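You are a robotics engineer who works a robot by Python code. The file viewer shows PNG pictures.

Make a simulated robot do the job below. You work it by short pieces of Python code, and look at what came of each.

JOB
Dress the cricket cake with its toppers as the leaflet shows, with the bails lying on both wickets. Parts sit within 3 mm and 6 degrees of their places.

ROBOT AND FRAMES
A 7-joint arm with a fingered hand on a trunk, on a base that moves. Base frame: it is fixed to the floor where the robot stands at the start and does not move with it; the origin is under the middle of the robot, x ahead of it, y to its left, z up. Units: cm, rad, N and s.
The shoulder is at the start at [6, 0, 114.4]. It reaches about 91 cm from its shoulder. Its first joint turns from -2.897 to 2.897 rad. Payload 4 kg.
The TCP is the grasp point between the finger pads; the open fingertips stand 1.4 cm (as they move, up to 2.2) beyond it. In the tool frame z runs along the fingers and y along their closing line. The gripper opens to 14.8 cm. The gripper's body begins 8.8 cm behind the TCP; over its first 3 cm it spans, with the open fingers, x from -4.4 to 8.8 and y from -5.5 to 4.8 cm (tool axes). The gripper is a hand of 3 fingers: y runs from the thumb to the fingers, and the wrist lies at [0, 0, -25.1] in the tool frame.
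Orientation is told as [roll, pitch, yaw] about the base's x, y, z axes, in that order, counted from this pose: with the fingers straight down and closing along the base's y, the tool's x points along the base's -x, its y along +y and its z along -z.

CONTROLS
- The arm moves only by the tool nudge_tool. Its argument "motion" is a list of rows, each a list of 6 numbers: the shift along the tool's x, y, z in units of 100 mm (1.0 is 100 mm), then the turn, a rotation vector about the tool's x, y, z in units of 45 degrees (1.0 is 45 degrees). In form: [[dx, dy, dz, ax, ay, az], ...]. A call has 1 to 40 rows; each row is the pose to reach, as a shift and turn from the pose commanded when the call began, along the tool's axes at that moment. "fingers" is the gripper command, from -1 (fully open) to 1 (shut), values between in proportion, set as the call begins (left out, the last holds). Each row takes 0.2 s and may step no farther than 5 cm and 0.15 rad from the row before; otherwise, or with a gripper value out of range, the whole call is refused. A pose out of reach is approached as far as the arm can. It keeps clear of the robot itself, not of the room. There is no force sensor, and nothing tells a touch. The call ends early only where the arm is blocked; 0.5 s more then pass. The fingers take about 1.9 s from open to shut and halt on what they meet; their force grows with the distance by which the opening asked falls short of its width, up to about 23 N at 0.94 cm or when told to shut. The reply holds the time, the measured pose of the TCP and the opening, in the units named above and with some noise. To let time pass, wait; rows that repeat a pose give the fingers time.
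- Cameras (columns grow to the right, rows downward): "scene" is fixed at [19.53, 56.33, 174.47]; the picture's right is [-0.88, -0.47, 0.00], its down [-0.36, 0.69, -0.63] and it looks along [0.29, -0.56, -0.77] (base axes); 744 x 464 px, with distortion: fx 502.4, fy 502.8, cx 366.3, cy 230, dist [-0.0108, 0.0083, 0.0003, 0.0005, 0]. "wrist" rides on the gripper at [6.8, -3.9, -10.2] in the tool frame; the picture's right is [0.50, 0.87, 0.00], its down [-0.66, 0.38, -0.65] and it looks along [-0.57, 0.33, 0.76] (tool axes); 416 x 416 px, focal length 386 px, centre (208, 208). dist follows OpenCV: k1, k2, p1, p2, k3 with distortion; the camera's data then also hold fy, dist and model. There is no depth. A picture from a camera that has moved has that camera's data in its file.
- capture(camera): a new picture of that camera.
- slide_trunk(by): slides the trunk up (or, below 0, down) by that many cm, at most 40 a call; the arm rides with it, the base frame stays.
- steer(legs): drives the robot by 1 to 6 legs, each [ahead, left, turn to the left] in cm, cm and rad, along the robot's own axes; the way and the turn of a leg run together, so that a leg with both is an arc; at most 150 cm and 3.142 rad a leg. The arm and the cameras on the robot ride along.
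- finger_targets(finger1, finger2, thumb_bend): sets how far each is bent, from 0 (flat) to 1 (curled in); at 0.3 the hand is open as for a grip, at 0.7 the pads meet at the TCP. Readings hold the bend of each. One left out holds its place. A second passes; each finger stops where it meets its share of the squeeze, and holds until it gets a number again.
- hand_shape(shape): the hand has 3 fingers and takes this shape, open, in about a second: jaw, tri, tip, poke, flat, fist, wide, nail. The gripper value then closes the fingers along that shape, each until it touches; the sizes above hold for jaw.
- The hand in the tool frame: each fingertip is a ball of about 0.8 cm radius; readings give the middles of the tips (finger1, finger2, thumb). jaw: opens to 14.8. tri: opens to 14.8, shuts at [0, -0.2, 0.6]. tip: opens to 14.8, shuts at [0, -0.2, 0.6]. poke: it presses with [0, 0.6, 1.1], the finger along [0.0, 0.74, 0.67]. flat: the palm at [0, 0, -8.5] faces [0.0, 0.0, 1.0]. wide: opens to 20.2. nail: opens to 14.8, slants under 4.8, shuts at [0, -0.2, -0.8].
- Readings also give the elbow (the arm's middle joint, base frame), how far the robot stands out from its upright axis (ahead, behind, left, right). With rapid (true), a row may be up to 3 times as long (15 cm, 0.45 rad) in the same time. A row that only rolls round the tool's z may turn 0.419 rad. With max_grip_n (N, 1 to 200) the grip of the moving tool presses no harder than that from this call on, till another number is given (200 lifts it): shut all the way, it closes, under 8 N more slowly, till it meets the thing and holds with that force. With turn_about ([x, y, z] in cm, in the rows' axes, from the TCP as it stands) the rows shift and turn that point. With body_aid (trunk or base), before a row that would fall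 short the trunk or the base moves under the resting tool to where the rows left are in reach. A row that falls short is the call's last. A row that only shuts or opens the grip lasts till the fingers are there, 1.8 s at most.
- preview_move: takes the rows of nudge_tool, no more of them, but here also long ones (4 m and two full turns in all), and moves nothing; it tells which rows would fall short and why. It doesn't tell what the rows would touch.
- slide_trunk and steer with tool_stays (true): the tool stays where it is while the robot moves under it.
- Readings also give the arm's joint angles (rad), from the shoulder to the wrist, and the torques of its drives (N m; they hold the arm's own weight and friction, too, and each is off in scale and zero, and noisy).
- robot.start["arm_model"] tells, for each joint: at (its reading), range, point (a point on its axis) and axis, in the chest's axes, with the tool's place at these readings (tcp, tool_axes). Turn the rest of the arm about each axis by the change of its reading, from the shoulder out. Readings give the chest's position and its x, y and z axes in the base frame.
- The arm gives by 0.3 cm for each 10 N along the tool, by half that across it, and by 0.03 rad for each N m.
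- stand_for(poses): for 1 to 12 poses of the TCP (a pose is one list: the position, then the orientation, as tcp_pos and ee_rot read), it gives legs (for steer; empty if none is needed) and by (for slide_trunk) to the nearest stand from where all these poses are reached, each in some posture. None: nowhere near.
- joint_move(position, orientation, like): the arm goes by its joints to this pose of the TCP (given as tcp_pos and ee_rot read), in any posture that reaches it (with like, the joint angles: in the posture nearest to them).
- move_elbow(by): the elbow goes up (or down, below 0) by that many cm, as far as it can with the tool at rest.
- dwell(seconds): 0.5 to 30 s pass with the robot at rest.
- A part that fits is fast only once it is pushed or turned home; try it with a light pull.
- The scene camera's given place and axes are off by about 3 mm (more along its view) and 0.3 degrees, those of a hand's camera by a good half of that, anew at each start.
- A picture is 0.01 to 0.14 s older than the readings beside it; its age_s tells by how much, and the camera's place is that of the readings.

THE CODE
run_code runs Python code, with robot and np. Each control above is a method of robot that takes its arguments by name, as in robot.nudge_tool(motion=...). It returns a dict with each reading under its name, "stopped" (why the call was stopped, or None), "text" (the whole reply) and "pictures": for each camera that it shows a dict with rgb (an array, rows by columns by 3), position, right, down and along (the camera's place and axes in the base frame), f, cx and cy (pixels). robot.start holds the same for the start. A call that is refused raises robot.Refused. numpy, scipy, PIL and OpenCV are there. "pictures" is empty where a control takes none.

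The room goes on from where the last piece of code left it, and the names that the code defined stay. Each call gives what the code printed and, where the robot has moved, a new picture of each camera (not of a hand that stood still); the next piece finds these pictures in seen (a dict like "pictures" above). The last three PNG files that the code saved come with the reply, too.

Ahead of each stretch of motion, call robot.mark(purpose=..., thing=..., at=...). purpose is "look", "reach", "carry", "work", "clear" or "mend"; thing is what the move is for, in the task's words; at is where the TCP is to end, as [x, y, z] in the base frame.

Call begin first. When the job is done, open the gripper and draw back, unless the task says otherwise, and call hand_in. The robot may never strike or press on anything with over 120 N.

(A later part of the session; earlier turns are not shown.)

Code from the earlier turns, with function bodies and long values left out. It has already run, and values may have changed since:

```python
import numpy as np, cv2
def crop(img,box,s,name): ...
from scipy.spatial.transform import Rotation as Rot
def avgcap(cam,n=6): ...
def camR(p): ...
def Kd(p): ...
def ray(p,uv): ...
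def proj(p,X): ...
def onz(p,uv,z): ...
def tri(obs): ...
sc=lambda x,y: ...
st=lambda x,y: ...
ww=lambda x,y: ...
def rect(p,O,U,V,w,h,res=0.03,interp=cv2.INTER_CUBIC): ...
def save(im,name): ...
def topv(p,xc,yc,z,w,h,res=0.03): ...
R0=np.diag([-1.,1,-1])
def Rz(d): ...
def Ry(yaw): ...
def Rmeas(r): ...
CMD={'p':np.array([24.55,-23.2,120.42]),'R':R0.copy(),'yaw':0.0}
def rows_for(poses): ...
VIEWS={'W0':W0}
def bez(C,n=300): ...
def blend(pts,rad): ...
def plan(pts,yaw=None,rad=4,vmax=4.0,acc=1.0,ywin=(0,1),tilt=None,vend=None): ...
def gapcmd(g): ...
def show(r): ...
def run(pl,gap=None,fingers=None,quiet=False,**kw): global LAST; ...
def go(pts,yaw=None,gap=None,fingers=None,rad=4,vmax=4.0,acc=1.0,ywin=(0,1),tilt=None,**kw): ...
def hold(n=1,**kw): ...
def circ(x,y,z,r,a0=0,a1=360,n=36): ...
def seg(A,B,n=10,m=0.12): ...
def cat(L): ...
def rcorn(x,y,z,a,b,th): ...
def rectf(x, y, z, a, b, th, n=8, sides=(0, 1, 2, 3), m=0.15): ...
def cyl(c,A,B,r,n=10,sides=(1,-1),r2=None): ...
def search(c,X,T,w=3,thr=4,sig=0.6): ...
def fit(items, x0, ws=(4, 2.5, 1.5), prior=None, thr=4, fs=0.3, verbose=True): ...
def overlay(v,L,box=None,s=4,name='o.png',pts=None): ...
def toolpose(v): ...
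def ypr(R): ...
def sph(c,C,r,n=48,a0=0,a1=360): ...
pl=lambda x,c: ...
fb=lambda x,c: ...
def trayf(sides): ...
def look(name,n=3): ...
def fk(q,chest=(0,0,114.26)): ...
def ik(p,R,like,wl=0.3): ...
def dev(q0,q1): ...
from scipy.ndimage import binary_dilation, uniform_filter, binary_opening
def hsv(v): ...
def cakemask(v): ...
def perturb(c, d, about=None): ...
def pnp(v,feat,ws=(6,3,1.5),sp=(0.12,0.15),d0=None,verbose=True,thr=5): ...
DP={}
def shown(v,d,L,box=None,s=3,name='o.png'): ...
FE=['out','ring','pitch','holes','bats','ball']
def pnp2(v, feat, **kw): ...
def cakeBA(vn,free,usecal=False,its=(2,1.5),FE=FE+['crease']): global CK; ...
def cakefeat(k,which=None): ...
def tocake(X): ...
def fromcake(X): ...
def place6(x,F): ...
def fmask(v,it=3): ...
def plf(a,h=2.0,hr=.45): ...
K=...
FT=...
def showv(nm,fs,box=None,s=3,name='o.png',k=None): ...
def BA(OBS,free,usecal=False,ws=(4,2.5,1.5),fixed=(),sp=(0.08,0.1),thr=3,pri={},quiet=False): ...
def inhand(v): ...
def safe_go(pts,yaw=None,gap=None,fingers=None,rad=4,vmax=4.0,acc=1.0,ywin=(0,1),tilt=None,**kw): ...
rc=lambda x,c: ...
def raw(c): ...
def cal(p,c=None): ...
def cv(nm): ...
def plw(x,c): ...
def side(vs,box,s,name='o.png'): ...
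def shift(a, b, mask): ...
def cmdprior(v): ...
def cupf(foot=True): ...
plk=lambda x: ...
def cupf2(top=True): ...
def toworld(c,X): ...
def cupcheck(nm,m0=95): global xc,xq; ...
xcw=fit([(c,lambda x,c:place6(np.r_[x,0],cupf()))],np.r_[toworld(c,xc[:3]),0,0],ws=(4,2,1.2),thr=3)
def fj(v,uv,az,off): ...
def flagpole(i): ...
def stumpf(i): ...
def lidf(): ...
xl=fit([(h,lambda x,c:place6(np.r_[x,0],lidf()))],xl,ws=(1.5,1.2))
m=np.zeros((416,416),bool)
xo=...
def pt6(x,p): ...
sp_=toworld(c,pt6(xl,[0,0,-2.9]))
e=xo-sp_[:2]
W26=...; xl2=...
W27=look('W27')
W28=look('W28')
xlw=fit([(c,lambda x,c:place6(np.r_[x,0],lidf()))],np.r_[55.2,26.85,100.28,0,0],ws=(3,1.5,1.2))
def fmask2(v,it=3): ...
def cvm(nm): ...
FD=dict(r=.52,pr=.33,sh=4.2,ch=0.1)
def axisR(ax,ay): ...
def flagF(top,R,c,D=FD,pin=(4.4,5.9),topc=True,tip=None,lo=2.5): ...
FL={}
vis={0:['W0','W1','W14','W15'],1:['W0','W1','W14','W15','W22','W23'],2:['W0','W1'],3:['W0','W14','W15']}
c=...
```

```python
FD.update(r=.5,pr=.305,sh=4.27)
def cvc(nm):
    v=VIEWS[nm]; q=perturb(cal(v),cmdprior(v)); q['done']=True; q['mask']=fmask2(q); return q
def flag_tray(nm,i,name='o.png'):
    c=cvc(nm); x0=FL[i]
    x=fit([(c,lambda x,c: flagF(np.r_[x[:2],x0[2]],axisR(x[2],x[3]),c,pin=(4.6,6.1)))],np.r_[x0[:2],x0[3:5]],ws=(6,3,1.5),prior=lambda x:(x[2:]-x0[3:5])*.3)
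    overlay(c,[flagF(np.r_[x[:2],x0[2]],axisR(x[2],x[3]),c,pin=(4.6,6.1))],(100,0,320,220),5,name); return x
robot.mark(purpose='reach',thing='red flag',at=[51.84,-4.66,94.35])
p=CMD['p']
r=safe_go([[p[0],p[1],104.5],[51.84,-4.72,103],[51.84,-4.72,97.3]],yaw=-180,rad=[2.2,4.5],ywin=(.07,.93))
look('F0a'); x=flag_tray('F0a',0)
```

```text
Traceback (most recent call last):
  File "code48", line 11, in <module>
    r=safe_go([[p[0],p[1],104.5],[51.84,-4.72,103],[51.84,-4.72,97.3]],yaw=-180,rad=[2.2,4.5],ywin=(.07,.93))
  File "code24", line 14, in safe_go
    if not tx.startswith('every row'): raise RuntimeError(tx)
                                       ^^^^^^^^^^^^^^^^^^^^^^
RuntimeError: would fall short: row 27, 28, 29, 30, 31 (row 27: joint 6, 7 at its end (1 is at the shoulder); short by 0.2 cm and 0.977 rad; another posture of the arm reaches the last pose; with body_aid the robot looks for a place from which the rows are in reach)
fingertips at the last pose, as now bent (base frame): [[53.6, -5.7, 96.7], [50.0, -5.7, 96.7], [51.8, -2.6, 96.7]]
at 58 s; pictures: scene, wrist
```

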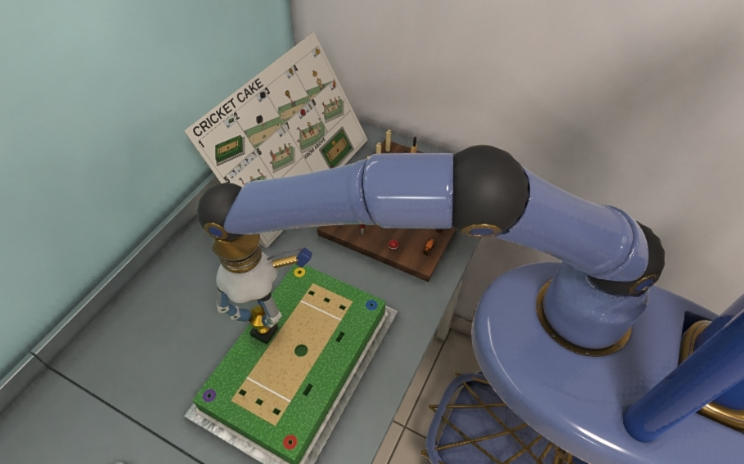

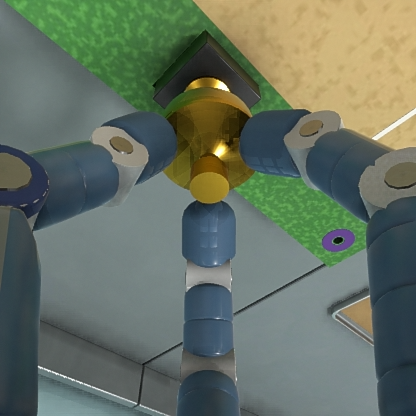

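```python
def rows_for(poses):
    rows=[]; prev=np.zeros(3)
    for p,R in poses:
        d=CMD['R'].T@(np.array(p)-CMD['p'])/10
        a=Rot.from_matrix(CMD['R'].T@R).as_rotvec(); n=np.linalg.norm(a)
        if n>1e-6:
            b=a-2*np.pi*a/n
            if np.linalg.norm(b-prev)<np.linalg.norm(a-prev): a=b
        prev=a
        rows.append([float(x) for x in np.r_[d,a/(np.pi/4)]])
    return rows
p=CMD['p']
r=safe_go([[p[0],p[1],104.5],[51.84,-4.72,103],[51.84,-4.72,97.3]],yaw=-180,rad=[2.2,4.5],ywin=(.07,.93))
look('F0a'); x=flag_tray('F0a',0)
```

```text
t 64.6 stop None tcp [51.69, -4.75, 97.21] cmd [51.84 -4.72 97.3 ] rot [  -0.1    0.1 -179.8] gap 2.5 
  tips [[1.73, 1.09, 0.6], [-1.8, 1.09, 0.66], [0.0, -2.14, 0.57]] bend [0.63, 0.63, 0.63] 
  q [-0.723, 0.93, -1.223, 1.805, 0.97, 1.155, 0.733] tau [-0.3, -12.43, -6.61, -2.31, 0.07, 0.03, 0.0] chest [0.07, 0.09, 114.38]
F0a tool [51.86, -4.617, 97.29] [-0.1, 0.12, -179.79] spread [0. 0. 0.]
  fit [51.999, -4.669, 1.645, 1.203] n 47 med|r| 0.28 inl 0.66
at 65 s; pictures: scene, wrist, o.png
```

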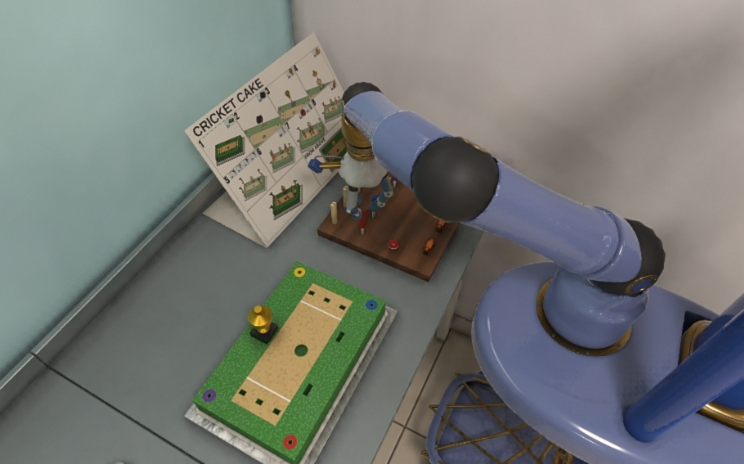

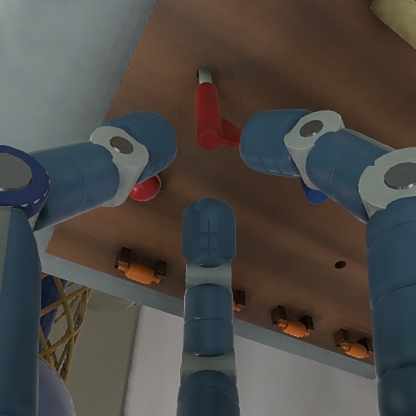

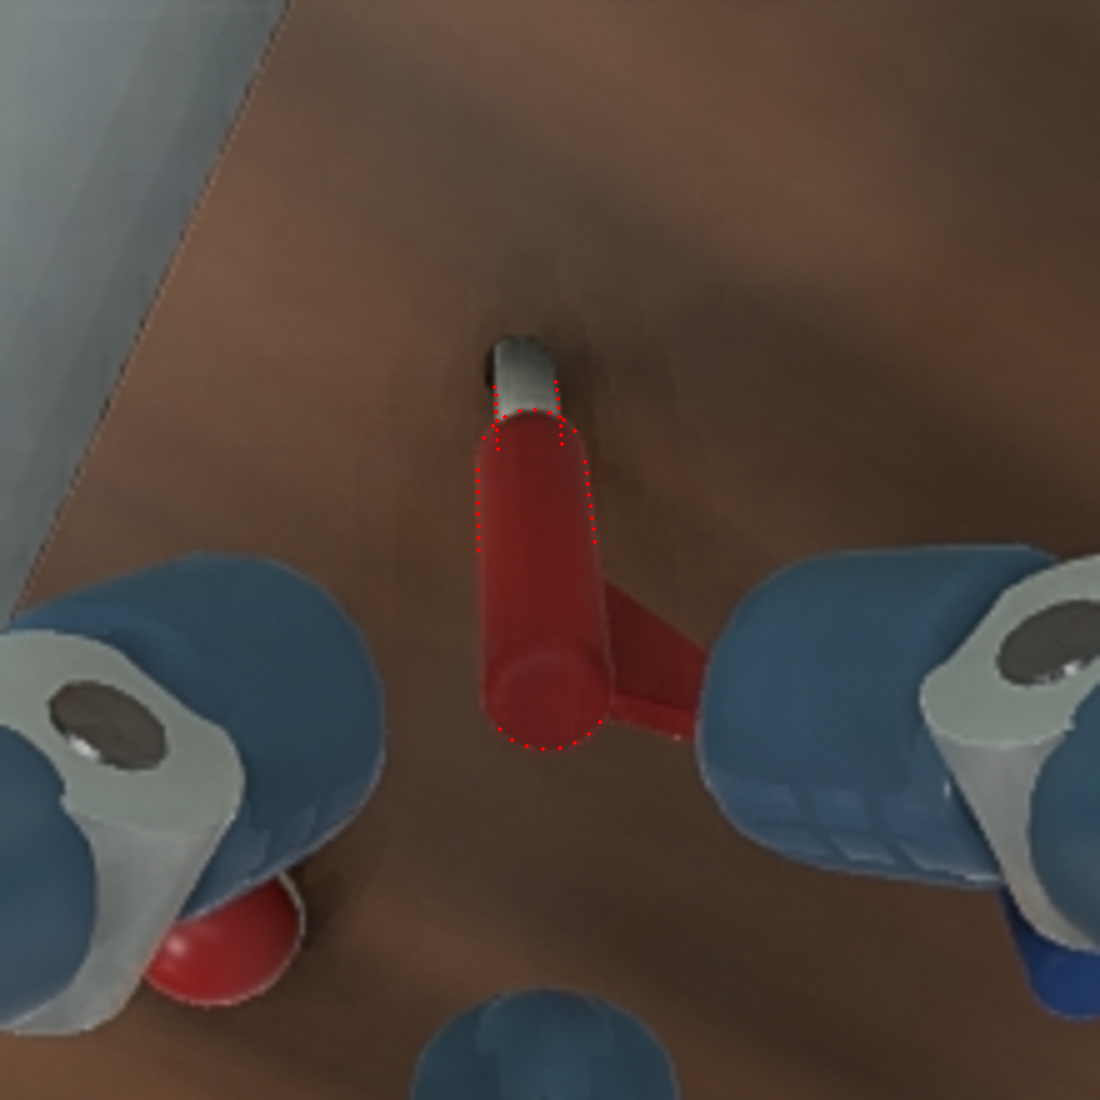

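```python
r=safe_go([[51.94,-4.56,94.35]],acc=0.5,quiet=True)
look('F0b')
r=hold(1,fingers=1.0,max_grip_n=12)
look('F0c')
def flag_hand(nm,x0,pin=(4.8,6.1),tip=None,name='o.png',ws=(4,2,1.5),zs=0.05):
    h=cal(inhand(VIEWS[nm])); h['done']=True; h['mask']=fmask2(h,2)
    fn=lambda x,c: flagF(x[:3],axisR(x[3],x[4]),c,pin=pin,tip=tip,lo=2.6)
    x=fit([(h,fn)],x0,ws=ws,prior=lambda x:[(x[2]-x0[2])/zs*.3],thr=3)
    overlay(h,[fn(x,h)],(140,40,280,220),7,name); return x
xf=flag_hand('F0c',[0.05,-0.05,0.4,0,0]); side([VIEWS['F0b'],VIEWS['F0c']],(110,50,320,260),4,'o2.png')
```

```text
F0b tool [51.9, -4.49, 94.224] [-0.13, 0.15, -179.72] spread [0. 0. 0.]
t 67.3 stop None tcp [51.93, -4.57, 94.25] cmd [51.94 -4.56 94.35] rot [  -0.1    0.1 -179.8] gap 0.42 
  tips [[0.85, 0.54, 0.62], [-0.94, 0.6, 0.59], [0.01, -0.92, 0.63]] bend [0.69, 0.68, 0.69] 
  q [-0.703, 0.983, -1.182, 1.817, 1.033, 1.114, 0.7] tau [-0.1, -12.1, -6.63, -2.16, 0.0, 0.07, 0.0] chest [-0.17, -0.01, 114.41]
F0c tool [51.905, -4.5, 94.231] [-0.13, 0.18, -179.72] spread [0. 0. 0.]
  fit [0.145, 0.189, 0.402, -2.363, -0.115] n 33 med|r| 0.12 inl 0.76
at 67 s; pictures: scene, wrist, o.png, o2.png
```

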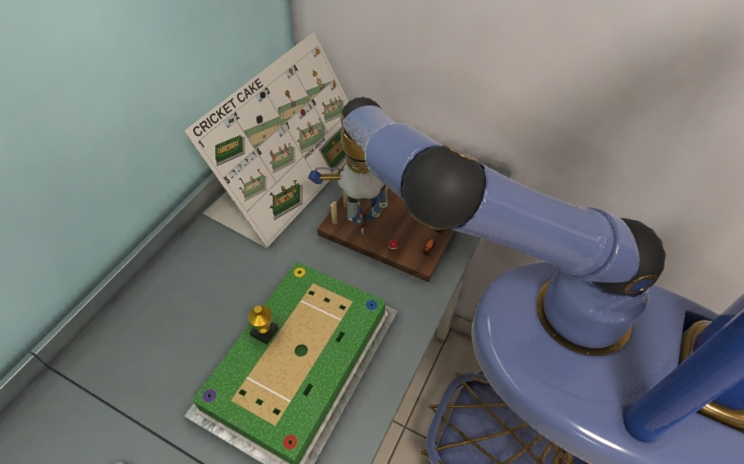

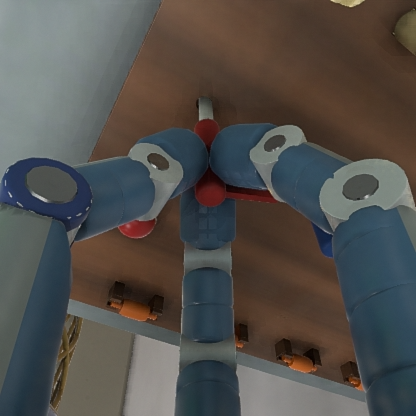

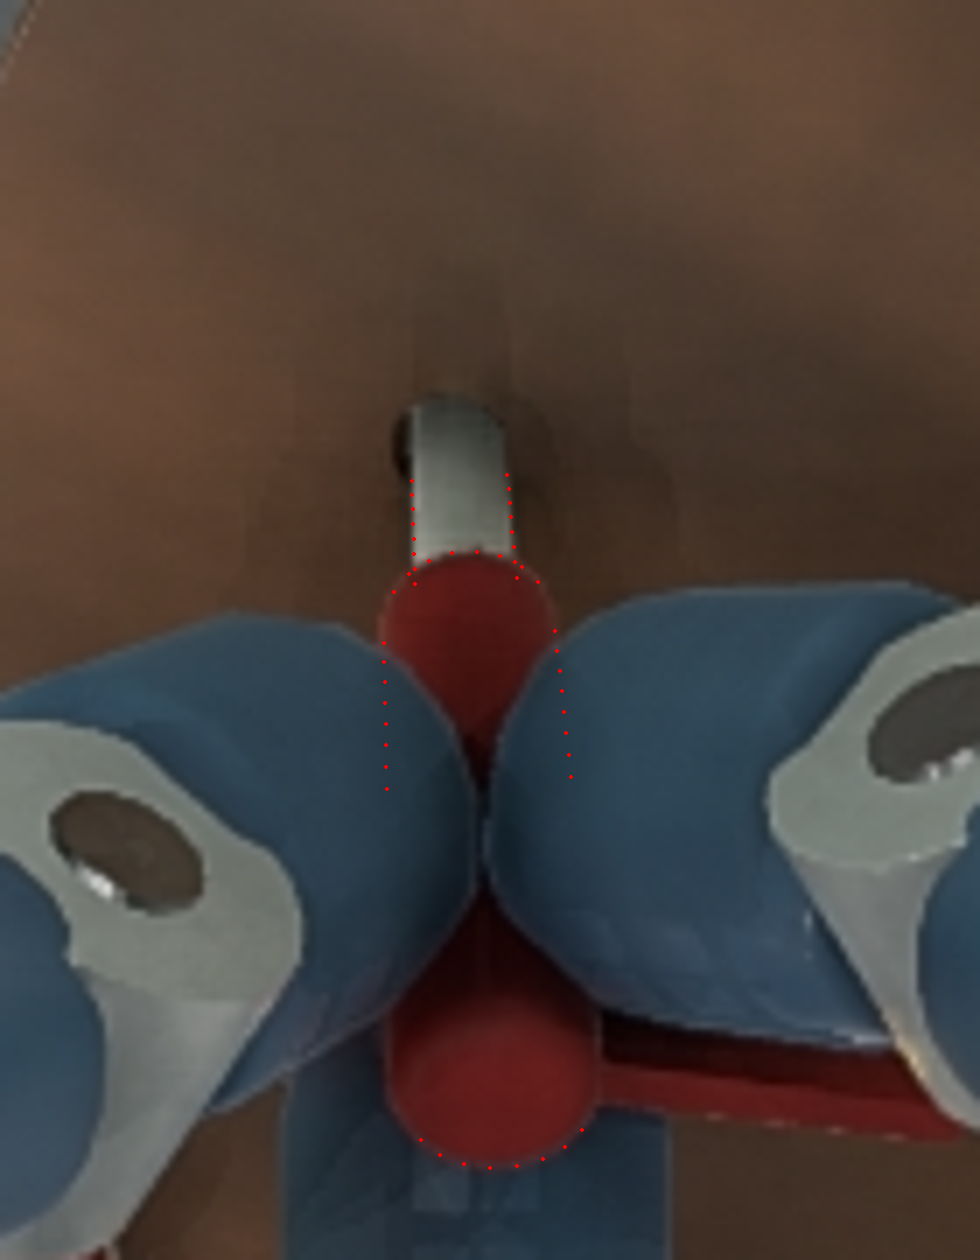

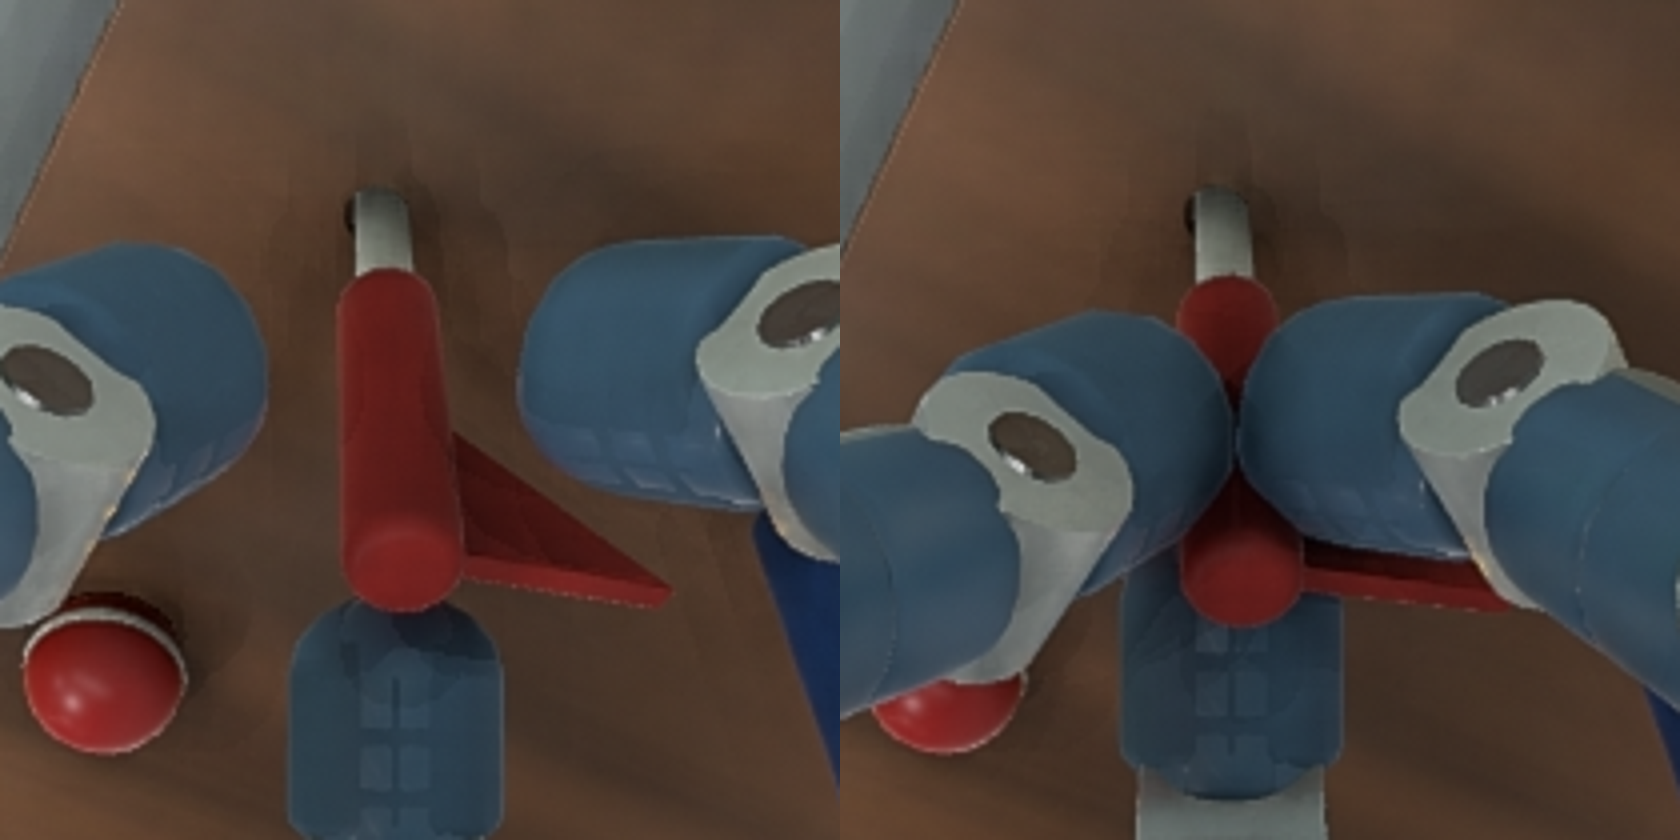

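```python
RING={'red':fromcake([-8,14,0]),'blue':fromcake([-8,-14,0]),'yellow':fromcake([8,-14,0]),'purple':fromcake([8,14,0])}; print(RING)
robot.mark(purpose='carry',thing='red flag',at=[40.55,40.65,98.3])
p=CMD['p']
r=safe_go([[p[0],p[1],104.5],[40.55,40.65,104.5],[40.55,40.65,101.3]],yaw=0,rad=[5,3],ywin=(.1,.93))
v=look('F0d'); v['mask']=cakemask(v); DP['F0d']=pnp2(v,cakefeat(K,FE),rg=0.3); c=cv('F0d'); print(c['tp'],c['tp']-CMD['p'])
overlay(c,[cakefeat(K)],(60,0,360,230),4.5,'o2.png'); xf=flag_hand('F0d',xf,pin=(5.4,7.0))
Sx=avgcap('scene',6); crop(Sx['rgb'],(240,380,330,464),10,'s.png')
```

```text
{'red': array([40.65, 40.67, 92.08]), 'blue': array([40.7 , 12.67, 92.08]), 'yellow': array([56.7 , 12.69, 92.08]), 'purple': array([56.65, 40.69, 92.08])}
t 73.9 stop None tcp [40.59, 40.66, 101.33] cmd [ 40.55  40.65 101.3 ] rot [ 0.1 -0.1  0.1] gap 0.43 
  tips [[0.83, 0.52, 0.61], [-1.07, 0.64, 0.56], [0.01, -0.92, 0.63]] bend [0.69, 0.68, 0.69] 
  q [-1.267, 0.737, -0.634, 1.429, 0.457, 1.122, -1.012] tau [-0.14, -14.43, -3.3, -3.83, -0.02, 0.04, 0.03] chest [-0.02, 0.03, 114.39]
F0d tool [40.485, 40.771, 101.421] [-0.05, -0.03, 0.09] spread [0. 0. 0.]
  pnp [-0.046, -0.105, -0.068, 0.368, 0.042, 0.074] n 122 med 0.13 inl 0.96
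[ 40.44  40.67 101.35] [-0.11  0.02  0.05]
  fit [0.184, 0.192, 0.407, -1.612, 0.019] n 34 med|r| 0.07 inl 1.0
at 74 s; pictures: scene, wrist, o2.png, o.png, s.png
```

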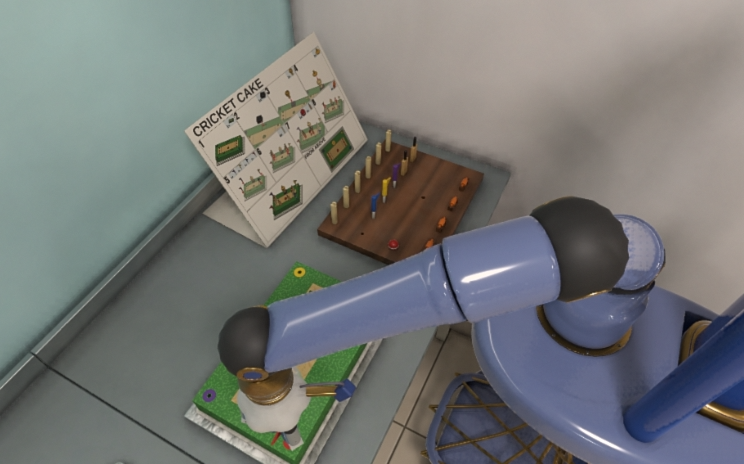

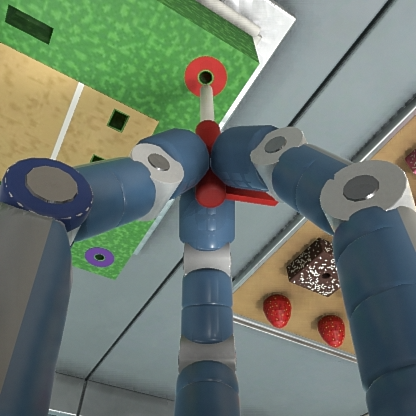

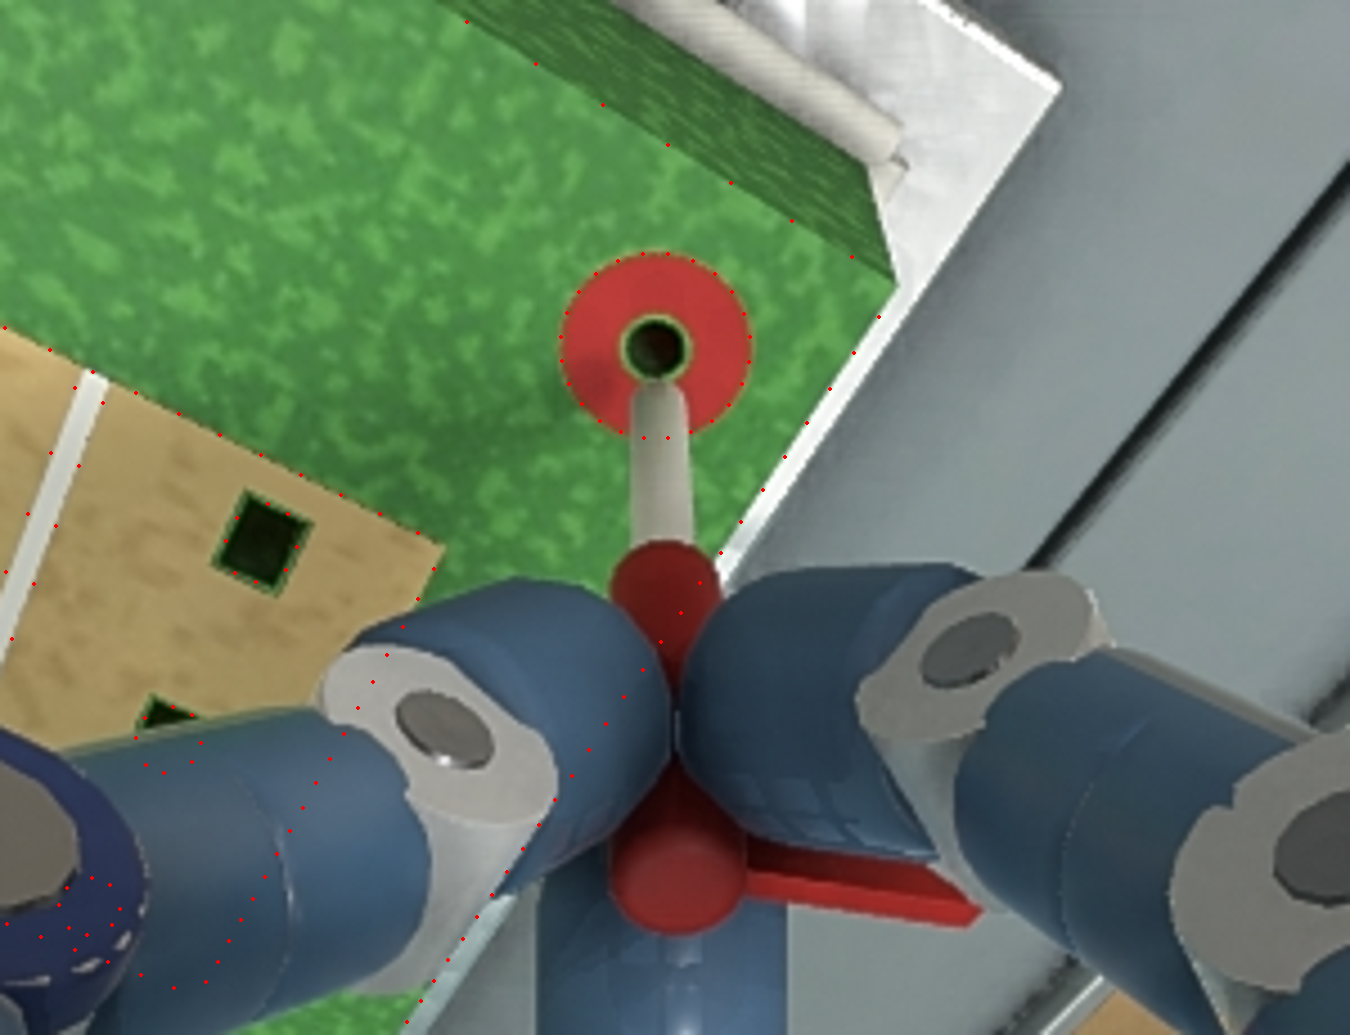

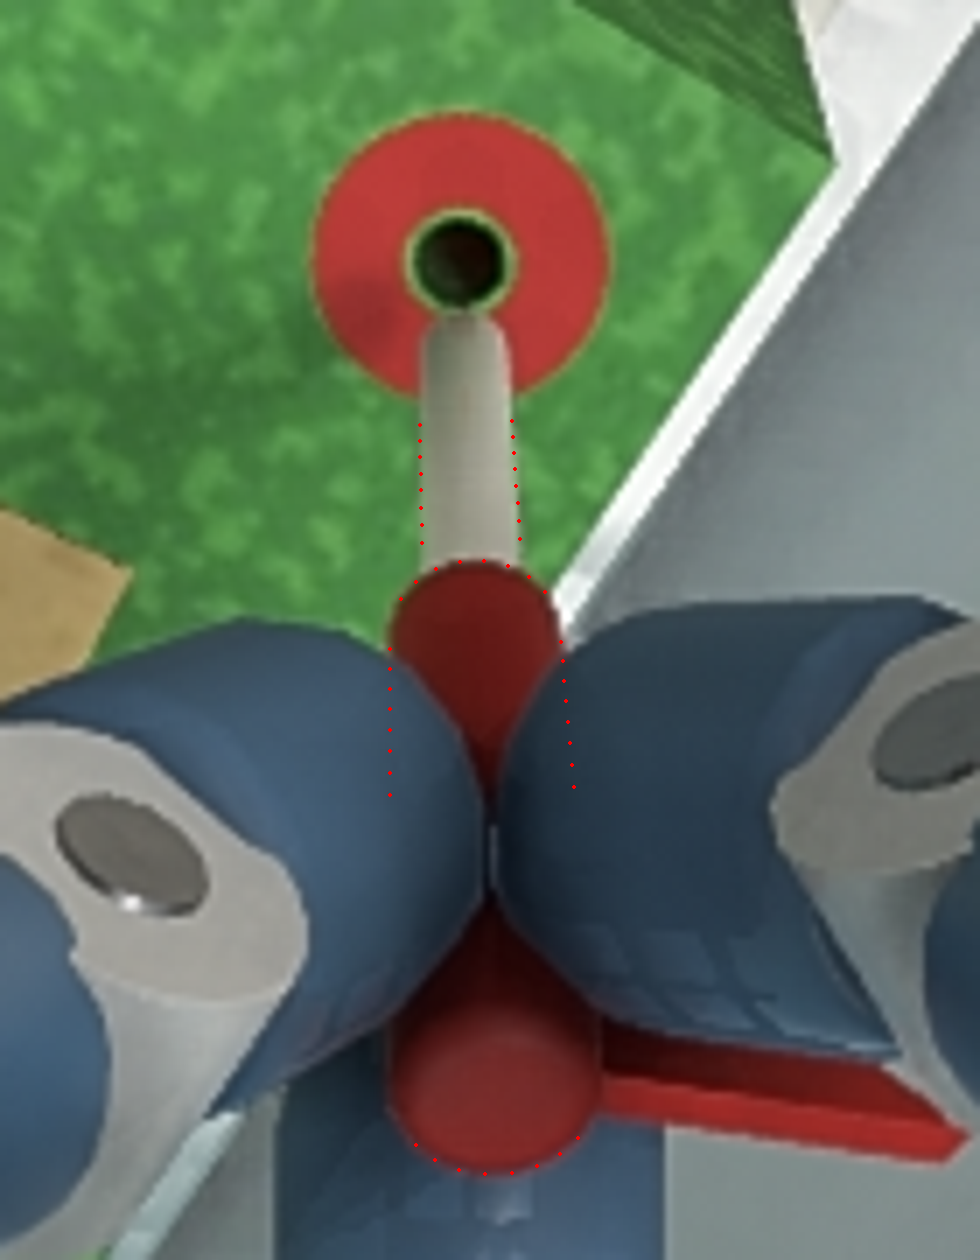

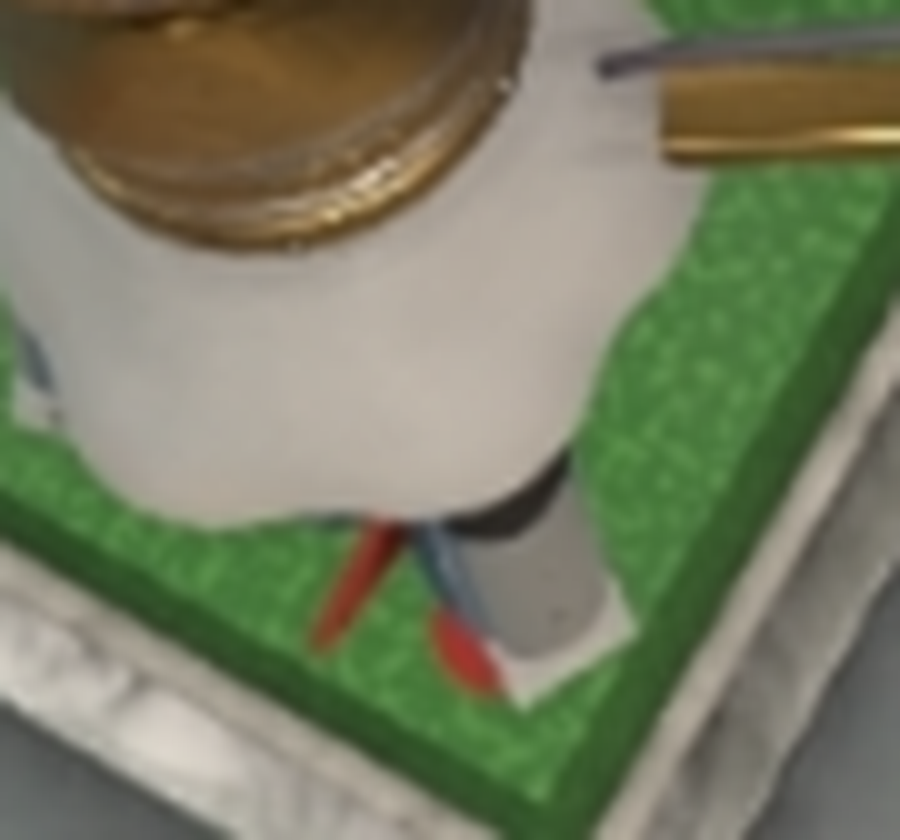

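```python
h=cal(inhand(VIEWS['F0d'])); h['done']=True; Rf=axisR(xf[3],xf[4])
for s in (7.8,8.0,8.2,8.4,8.6,8.8):
    top=xf[:3]; cl=Rf.T@(h['position']-top); az=np.arctan2(cl[1],cl[0])
    print(s,[proj(h,top+Rf@[rr*np.cos(az),rr*np.sin(az),-s]) for rr in (0.15,0.2,0.3)])
c=raw(cv('F0d'))
xr_=fit([(c,lambda x,c:cat([circ(x[0],x[1],K['cz'],x[2],70,350,30),circ(x[0],x[1],K['cz'],x[3],90,330,16)]))],[40.65,40.67,1.09,.33],ws=(1.5,1))
crop(VIEWS['F0d']['rgb'],(185,60,230,125),20,'o.png')
# pennant: far top edge
for v_,pts in (('F0d',[(140+605/7,40+1112/7),(140+945/7,40+1162/7)]),):
    print(pts)
for nm,uv in (('W14',ww(200,715)),('W15',(47,295)),('W0',ww(289,602))): pass
X,e=tri([(cv('W14'),ww(198,717)),(cv('W15'),(47.5,295.5)),(cv('W0'),ww(289,602))]); print('purple pennant tip',X,e,X-FL[3][:3])
```

```text
7.8 [array([206.11,  90.04]), array([206.07,  89.04]), array([205.98,  87.04])]
8.0 [array([206.03,  88.22]), array([205.99,  87.23]), array([205.91,  85.24])]
8.2 [array([205.96,  86.44]), array([205.91,  85.45]), array([205.83,  83.47])]
8.4 [array([205.88,  84.68]), array([205.84,  83.7 ]), array([205.75,  81.72])]
8.6 [array([205.81,  82.95]), array([205.77,  81.97]), array([205.68,  80.01])]
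8.8 [array([205.73,  81.25]), array([205.69,  80.27]), array([205.61,  78.32])]
  fit [40.654, 40.669, 1.091, 0.331] n 46 med|r| 0.08 inl 1.0
[(226.42857142857144, 198.85714285714286), (275.0, 206.0)]
purple pennant tip [ 51.76 -23.71  93.35] [array([-0. ,  0.5]), array([ 0.2, -0.2]), array([-0.1, -0.1])] [-0.1  -2.9  -1.37]
at 74 s; pictures: o.png
```

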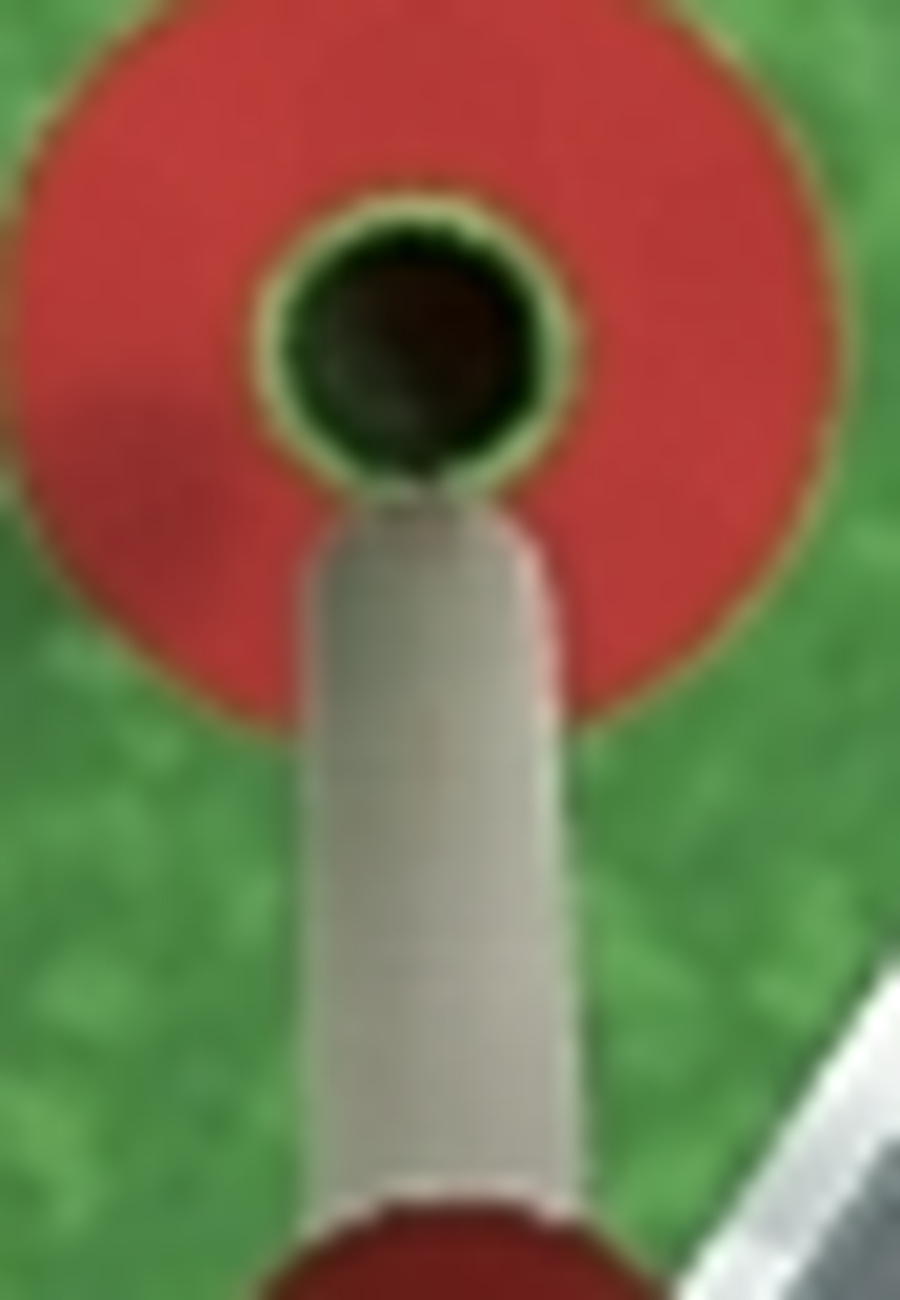

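```python
def handR(c): return c['tR']@R0.T
def align(c,tip_h,axis_h,target,dyaw=0.0,gain=0.85,tgain=1.0):
    """new commanded position, yaw, tilt that put the held part's tip over target with its axis upright"""
    H=handR(c); a=H@axis_h; w=np.cross(a,[0,0,1.])*tgain
    dR=Rot.from_rotvec(w).as_matrix()@Rz(dyaw)
    tip=c['tp']+H@tip_h; tip2=c['tp']+dR@H@tip_h
    e=np.array(target)-tip
    d=np.r_[gain*e[:2],e[2]]-(tip2-tip)
    print('  tip',np.round(tocake(tip),3),'err',np.round(e,3),'lean',np.round(np.degrees(w),2),'dyaw',round(dyaw,2))
    return CMD['p']+d, CMD['yaw']+dyaw, CMD['tilt']+w
def pennant_az(nm,uv,xf):
    h=cal(inhand(VIEWS[nm])); h['done']=True; Rf=axisR(xf[3],xf[4]); o,d=ray(h,uv)
    o=Rf.T@(o-xf[:3]); d=Rf.T@d; X=o+d*(-1.3-o[2])/d[2]
    # also by radius 2.9
    ts=np.roots([d[:2]@d[:2],2*o[:2]@d[:2],o[:2]@o[:2]-2.9**2]); 
    return np.degrees(np.arctan2(X[1],X[0])),np.hypot(*X[:2])
az,rad_=pennant_az('F0d',(276.4,204),xf); print(az,rad_)
FLEN=8.3
c=cv('F0d'); Rf=axisR(xf[3],xf[4])
dy=90.1-(az+ypr(c['tR'])[2]); 
p,yw,tl=align(c,xf[:3]-Rf[:,2]*FLEN,Rf[:,2],np.r_[xr_[:2],K['cz']+.55],dyaw=dy); print(p,yw,np.degrees(tl))
```

```text
90.42176060023372 2.9237917351770273
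  tip [-8.03 14.    1.39] err [ 0.04 -0.   -0.83] lean [ 1.29 -0.02  0.  ] dyaw -0.48
[ 40.58  40.47 100.46] -0.4847623991962138 [ 1.29 -0.02  0.  ]
at 74 s; pictures: none, as the robot has not moved
```

```python
def cakepnp(nm,rg=0.25):
    v=VIEWS[nm]; v['mask']=cakemask(v); DP[nm]=pnp2(v,cakefeat(K,['out','ring','pitch','crease']),rg=rg,sp=(0.12,0.08)); c=cv(nm); print('  tool',np.round(c['tp'],3),'minus cmd',np.round(c['tp']-v['cmd']['p'],3)); return c
def ringfit(c,col):
    c=raw(c); P0=RING[col]; az=np.degrees(np.arctan2(c['position'][1]-P0[1],c['position'][0]-P0[0]))
    return fit([(c,lambda x,c:circ(x[0],x[1],K['cz'],1.091,az-140,az+140,40))],P0[:2],ws=(2.5,1.5))
def flagcheck(nm,col,xf,pin=(5.4,7.4)):
    look(nm); c=cakepnp(nm); xr=ringfit(c,col); xf=flag_hand(nm,xf,pin=pin,ws=(2.5,1.5)); Rf=axisR(xf[3],xf[4])
    tip=toworld(c,xf[:3]-Rf[:,2]*FLEN); a=handR(c)@Rf[:,2]
    print('  tip-hole',np.round(tip-np.r_[xr,K['cz']],3),'lean',np.round(np.degrees(a[:2]),2)); return c,xr,xf
r=safe_go([p],yaw=yw,tilt=tl,acc=0.3)
c,xr_,xf=flagcheck('F0e','red',xf)
```

```text
t 74.9 stop None tcp [40.64, 40.44, 100.42] cmd [ 40.58  40.47 100.46] rot [ 1.2  0.  -0.5] gap 0.43 
  tips [[0.83, 0.52, 0.61], [-1.07, 0.64, 0.56], [0.01, -0.92, 0.63]] bend [0.69, 0.68, 0.69] 
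  q [-1.262, 0.731, -0.625, 1.463, 0.473, 1.082, -1.023] tau [-0.35, -14.34, -3.04, -3.65, 0.04, 0.07, 0.05] chest [-0.02, 0.03, 114.39]
F0e tool [40.457, 40.748, 100.48] [1.18, -0.07, -0.42] spread [0. 0. 0.]
  pnp [0.0, -0.196, 0.02, 0.074, 0.002, 0.017] n 110 med 0.11 inl 0.95
  tool [ 40.46  40.55 100.5 ] minus cmd [-0.12  0.08  0.04]
  fit [40.654, 40.674] n 40 med|r| 0.06 inl 1.0
  fit [0.181, 0.189, 0.412, -1.582, -0.006] n 34 med|r| 0.06 inl 1.0
  tip-hole [-0.01  0.01  0.54] lean [-0.07  0.33]
at 75 s; pictures: scene, wrist, o.png
```

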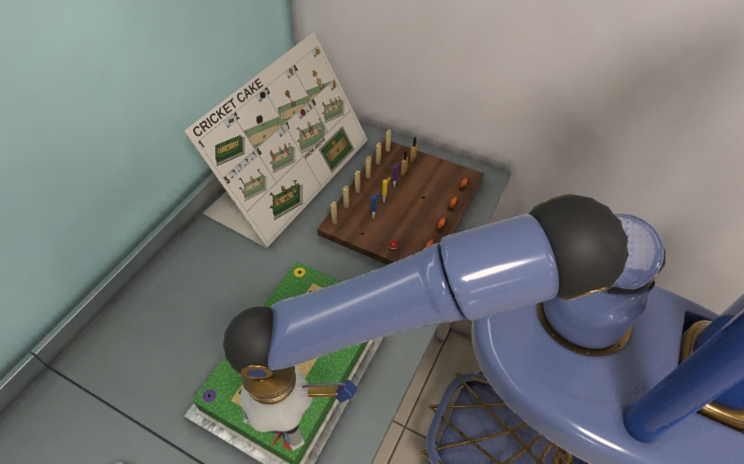

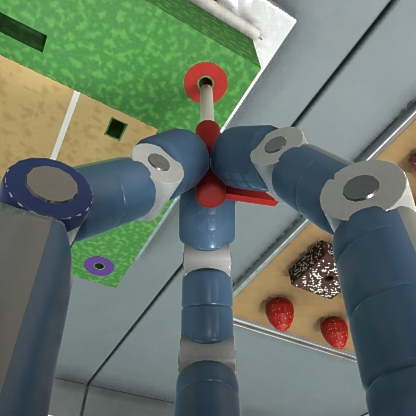

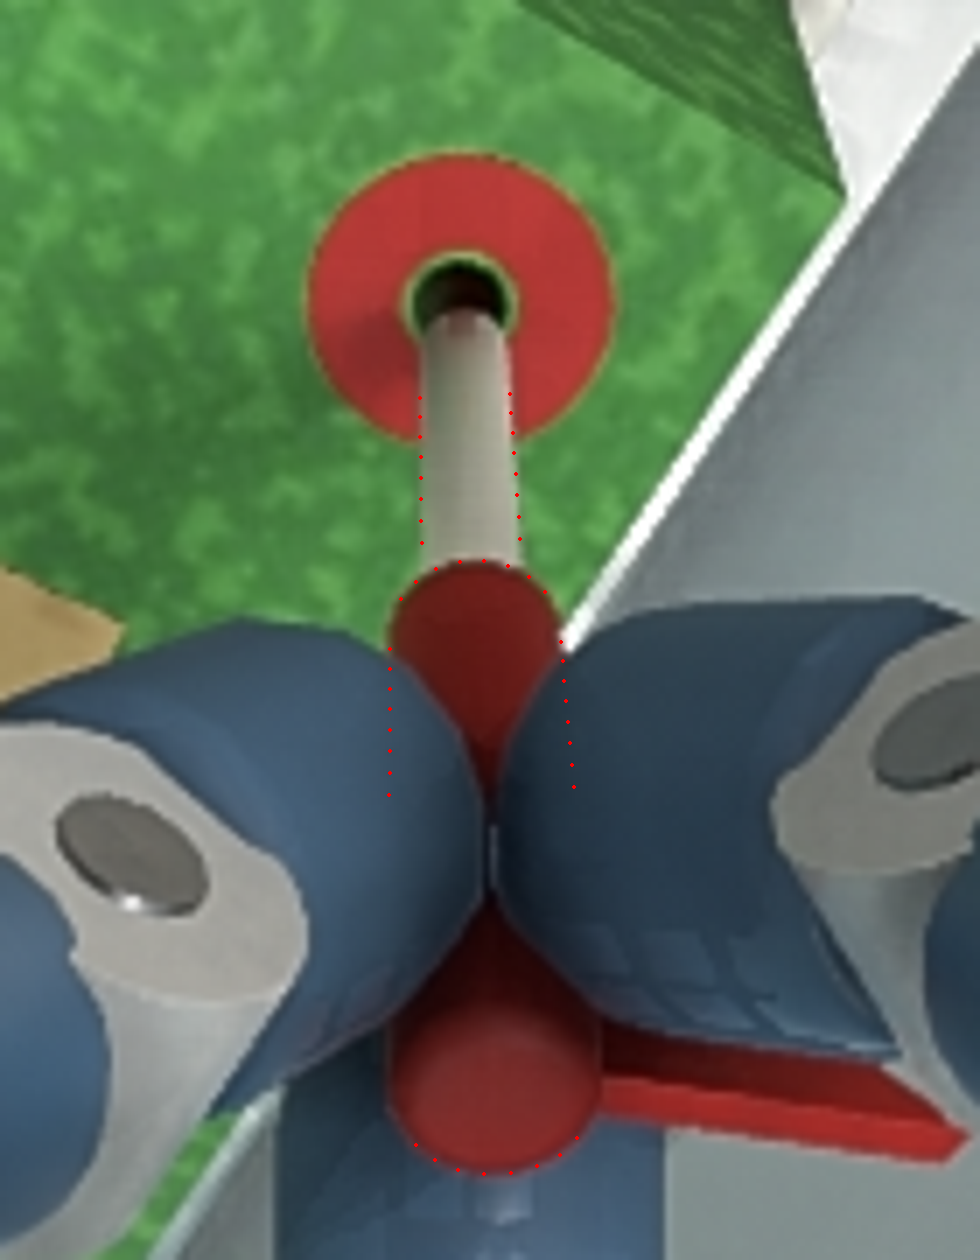

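```python
robot.mark(purpose='work',thing='red flag',at=[40.58,40.47,98.0])
r=safe_go([CMD['p']+[0.0,0,-1.2]],acc=0.15,vmax=0.3)
c,xr_,xf2=flagcheck('F0f','red',xf,pin=(5.4,7.0))
```

```text
t 76.6 stop None tcp [40.63, 40.54, 99.17] cmd [40.58 40.47 99.26] rot [ 1.2  0.  -0.3] gap 0.41 
  tips [[0.89, 0.45, 0.61], [-0.98, 0.58, 0.6], [0.01, -0.92, 0.63]] bend [0.69, 0.68, 0.69] 
  q [-1.253, 0.745, -0.611, 1.478, 0.48, 1.054, -1.031] tau [-0.34, -14.51, -3.06, -3.67, -0.13, 0.05, 0.07] chest [-0.01, 0.04, 114.39]
F0f tool [40.42, 40.494, 99.3] [1.16, -0.08, -0.44] spread [0. 0. 0.]
  pnp [0.084, -0.013, -0.019, 0.265, 0.014, 0.078] n 110 med 0.14 inl 0.96
  tool [40.5  40.48 99.28] minus cmd [-0.07  0.01  0.02]
  fit [40.654, 40.67] n 40 med|r| 0.05 inl 1.0
  fit [0.159, 0.212, 0.413, -1.519, -0.122] n 35 med|r| 0.07 inl 1.0
  tip-hole [ 0.04 -0.   -0.68] lean [-0.18  0.09]
at 77 s; pictures: scene, wrist, o.png
```

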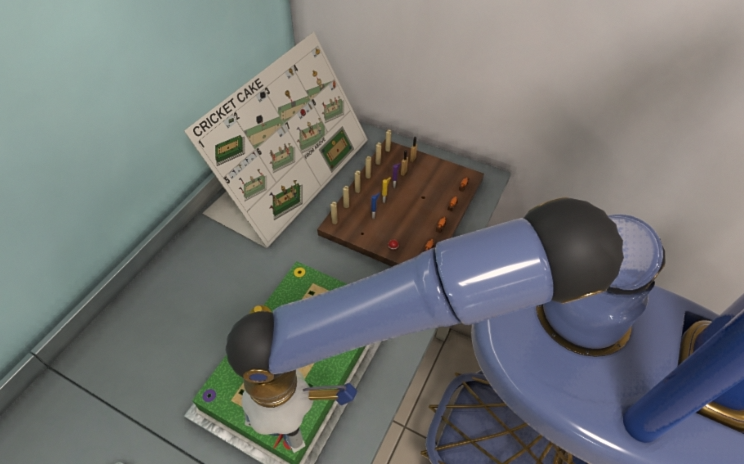

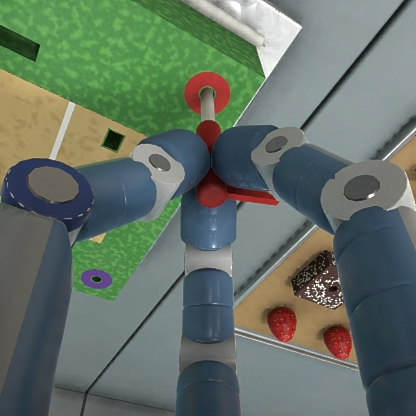

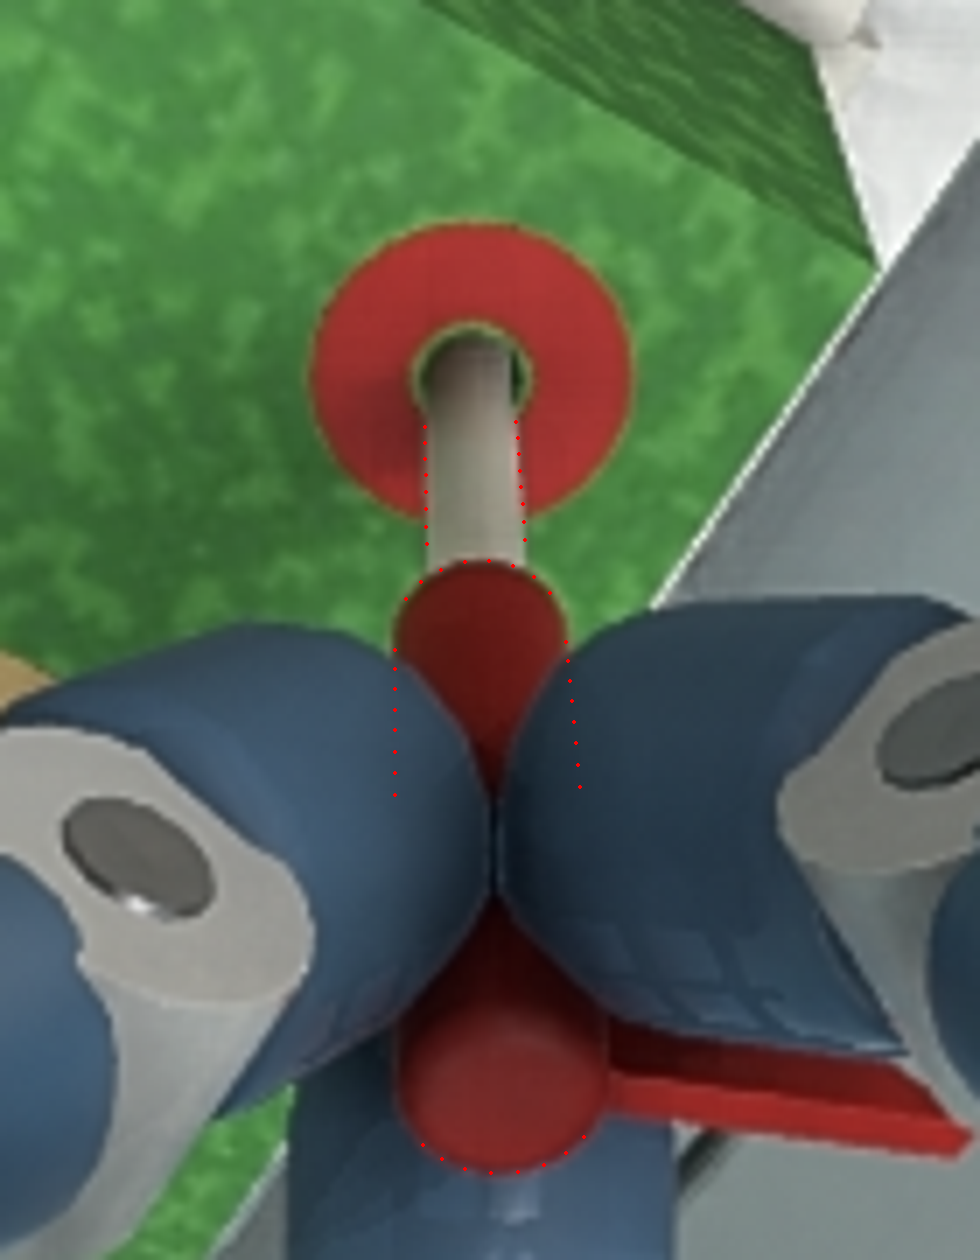

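```python
r=safe_go([CMD['p']+[-0.02,0,-1.25]],acc=0.15,vmax=0.3)
c,xr_,xf2=flagcheck('F0g','red',xf2,pin=(5.2,6.0))
```

```text
t 78.3 stop None tcp [40.59, 40.46, 98.07] cmd [40.56 40.47 98.01] rot [ 1.2  0.  -0.3] gap 0.41 
  tips [[0.89, 0.45, 0.61], [-0.98, 0.58, 0.6], [0.01, -0.92, 0.63]] bend [0.69, 0.68, 0.69] 
  q [-1.248, 0.759, -0.599, 1.491, 0.489, 1.025, -1.037] tau [0.05, -14.37, -2.96, -3.78, -0.02, 0.16, 0.04] chest [-0.01, 0.03, 114.39]
F0g tool [40.559, 40.584, 98.036] [1.14, 0.03, -0.4] spread [0. 0. 0.]
  pnp [-0.108, -0.106, 0.009, 0.267, -0.095, 0.033] n 108 med 0.12 inl 0.97
  tool [40.45 40.48 98.05] minus cmd [-0.1   0.01  0.03]
  fit [40.655, 40.669] n 40 med|r| 0.07 inl 1.0
  fit [0.156, 0.207, 0.416, -1.446, -0.237] n 35 med|r| 0.08 inl 1.0
  tip-hole [-0.   -0.   -1.91] lean [-0.3   0.04]
at 78 s; pictures: scene, wrist, o.png
```

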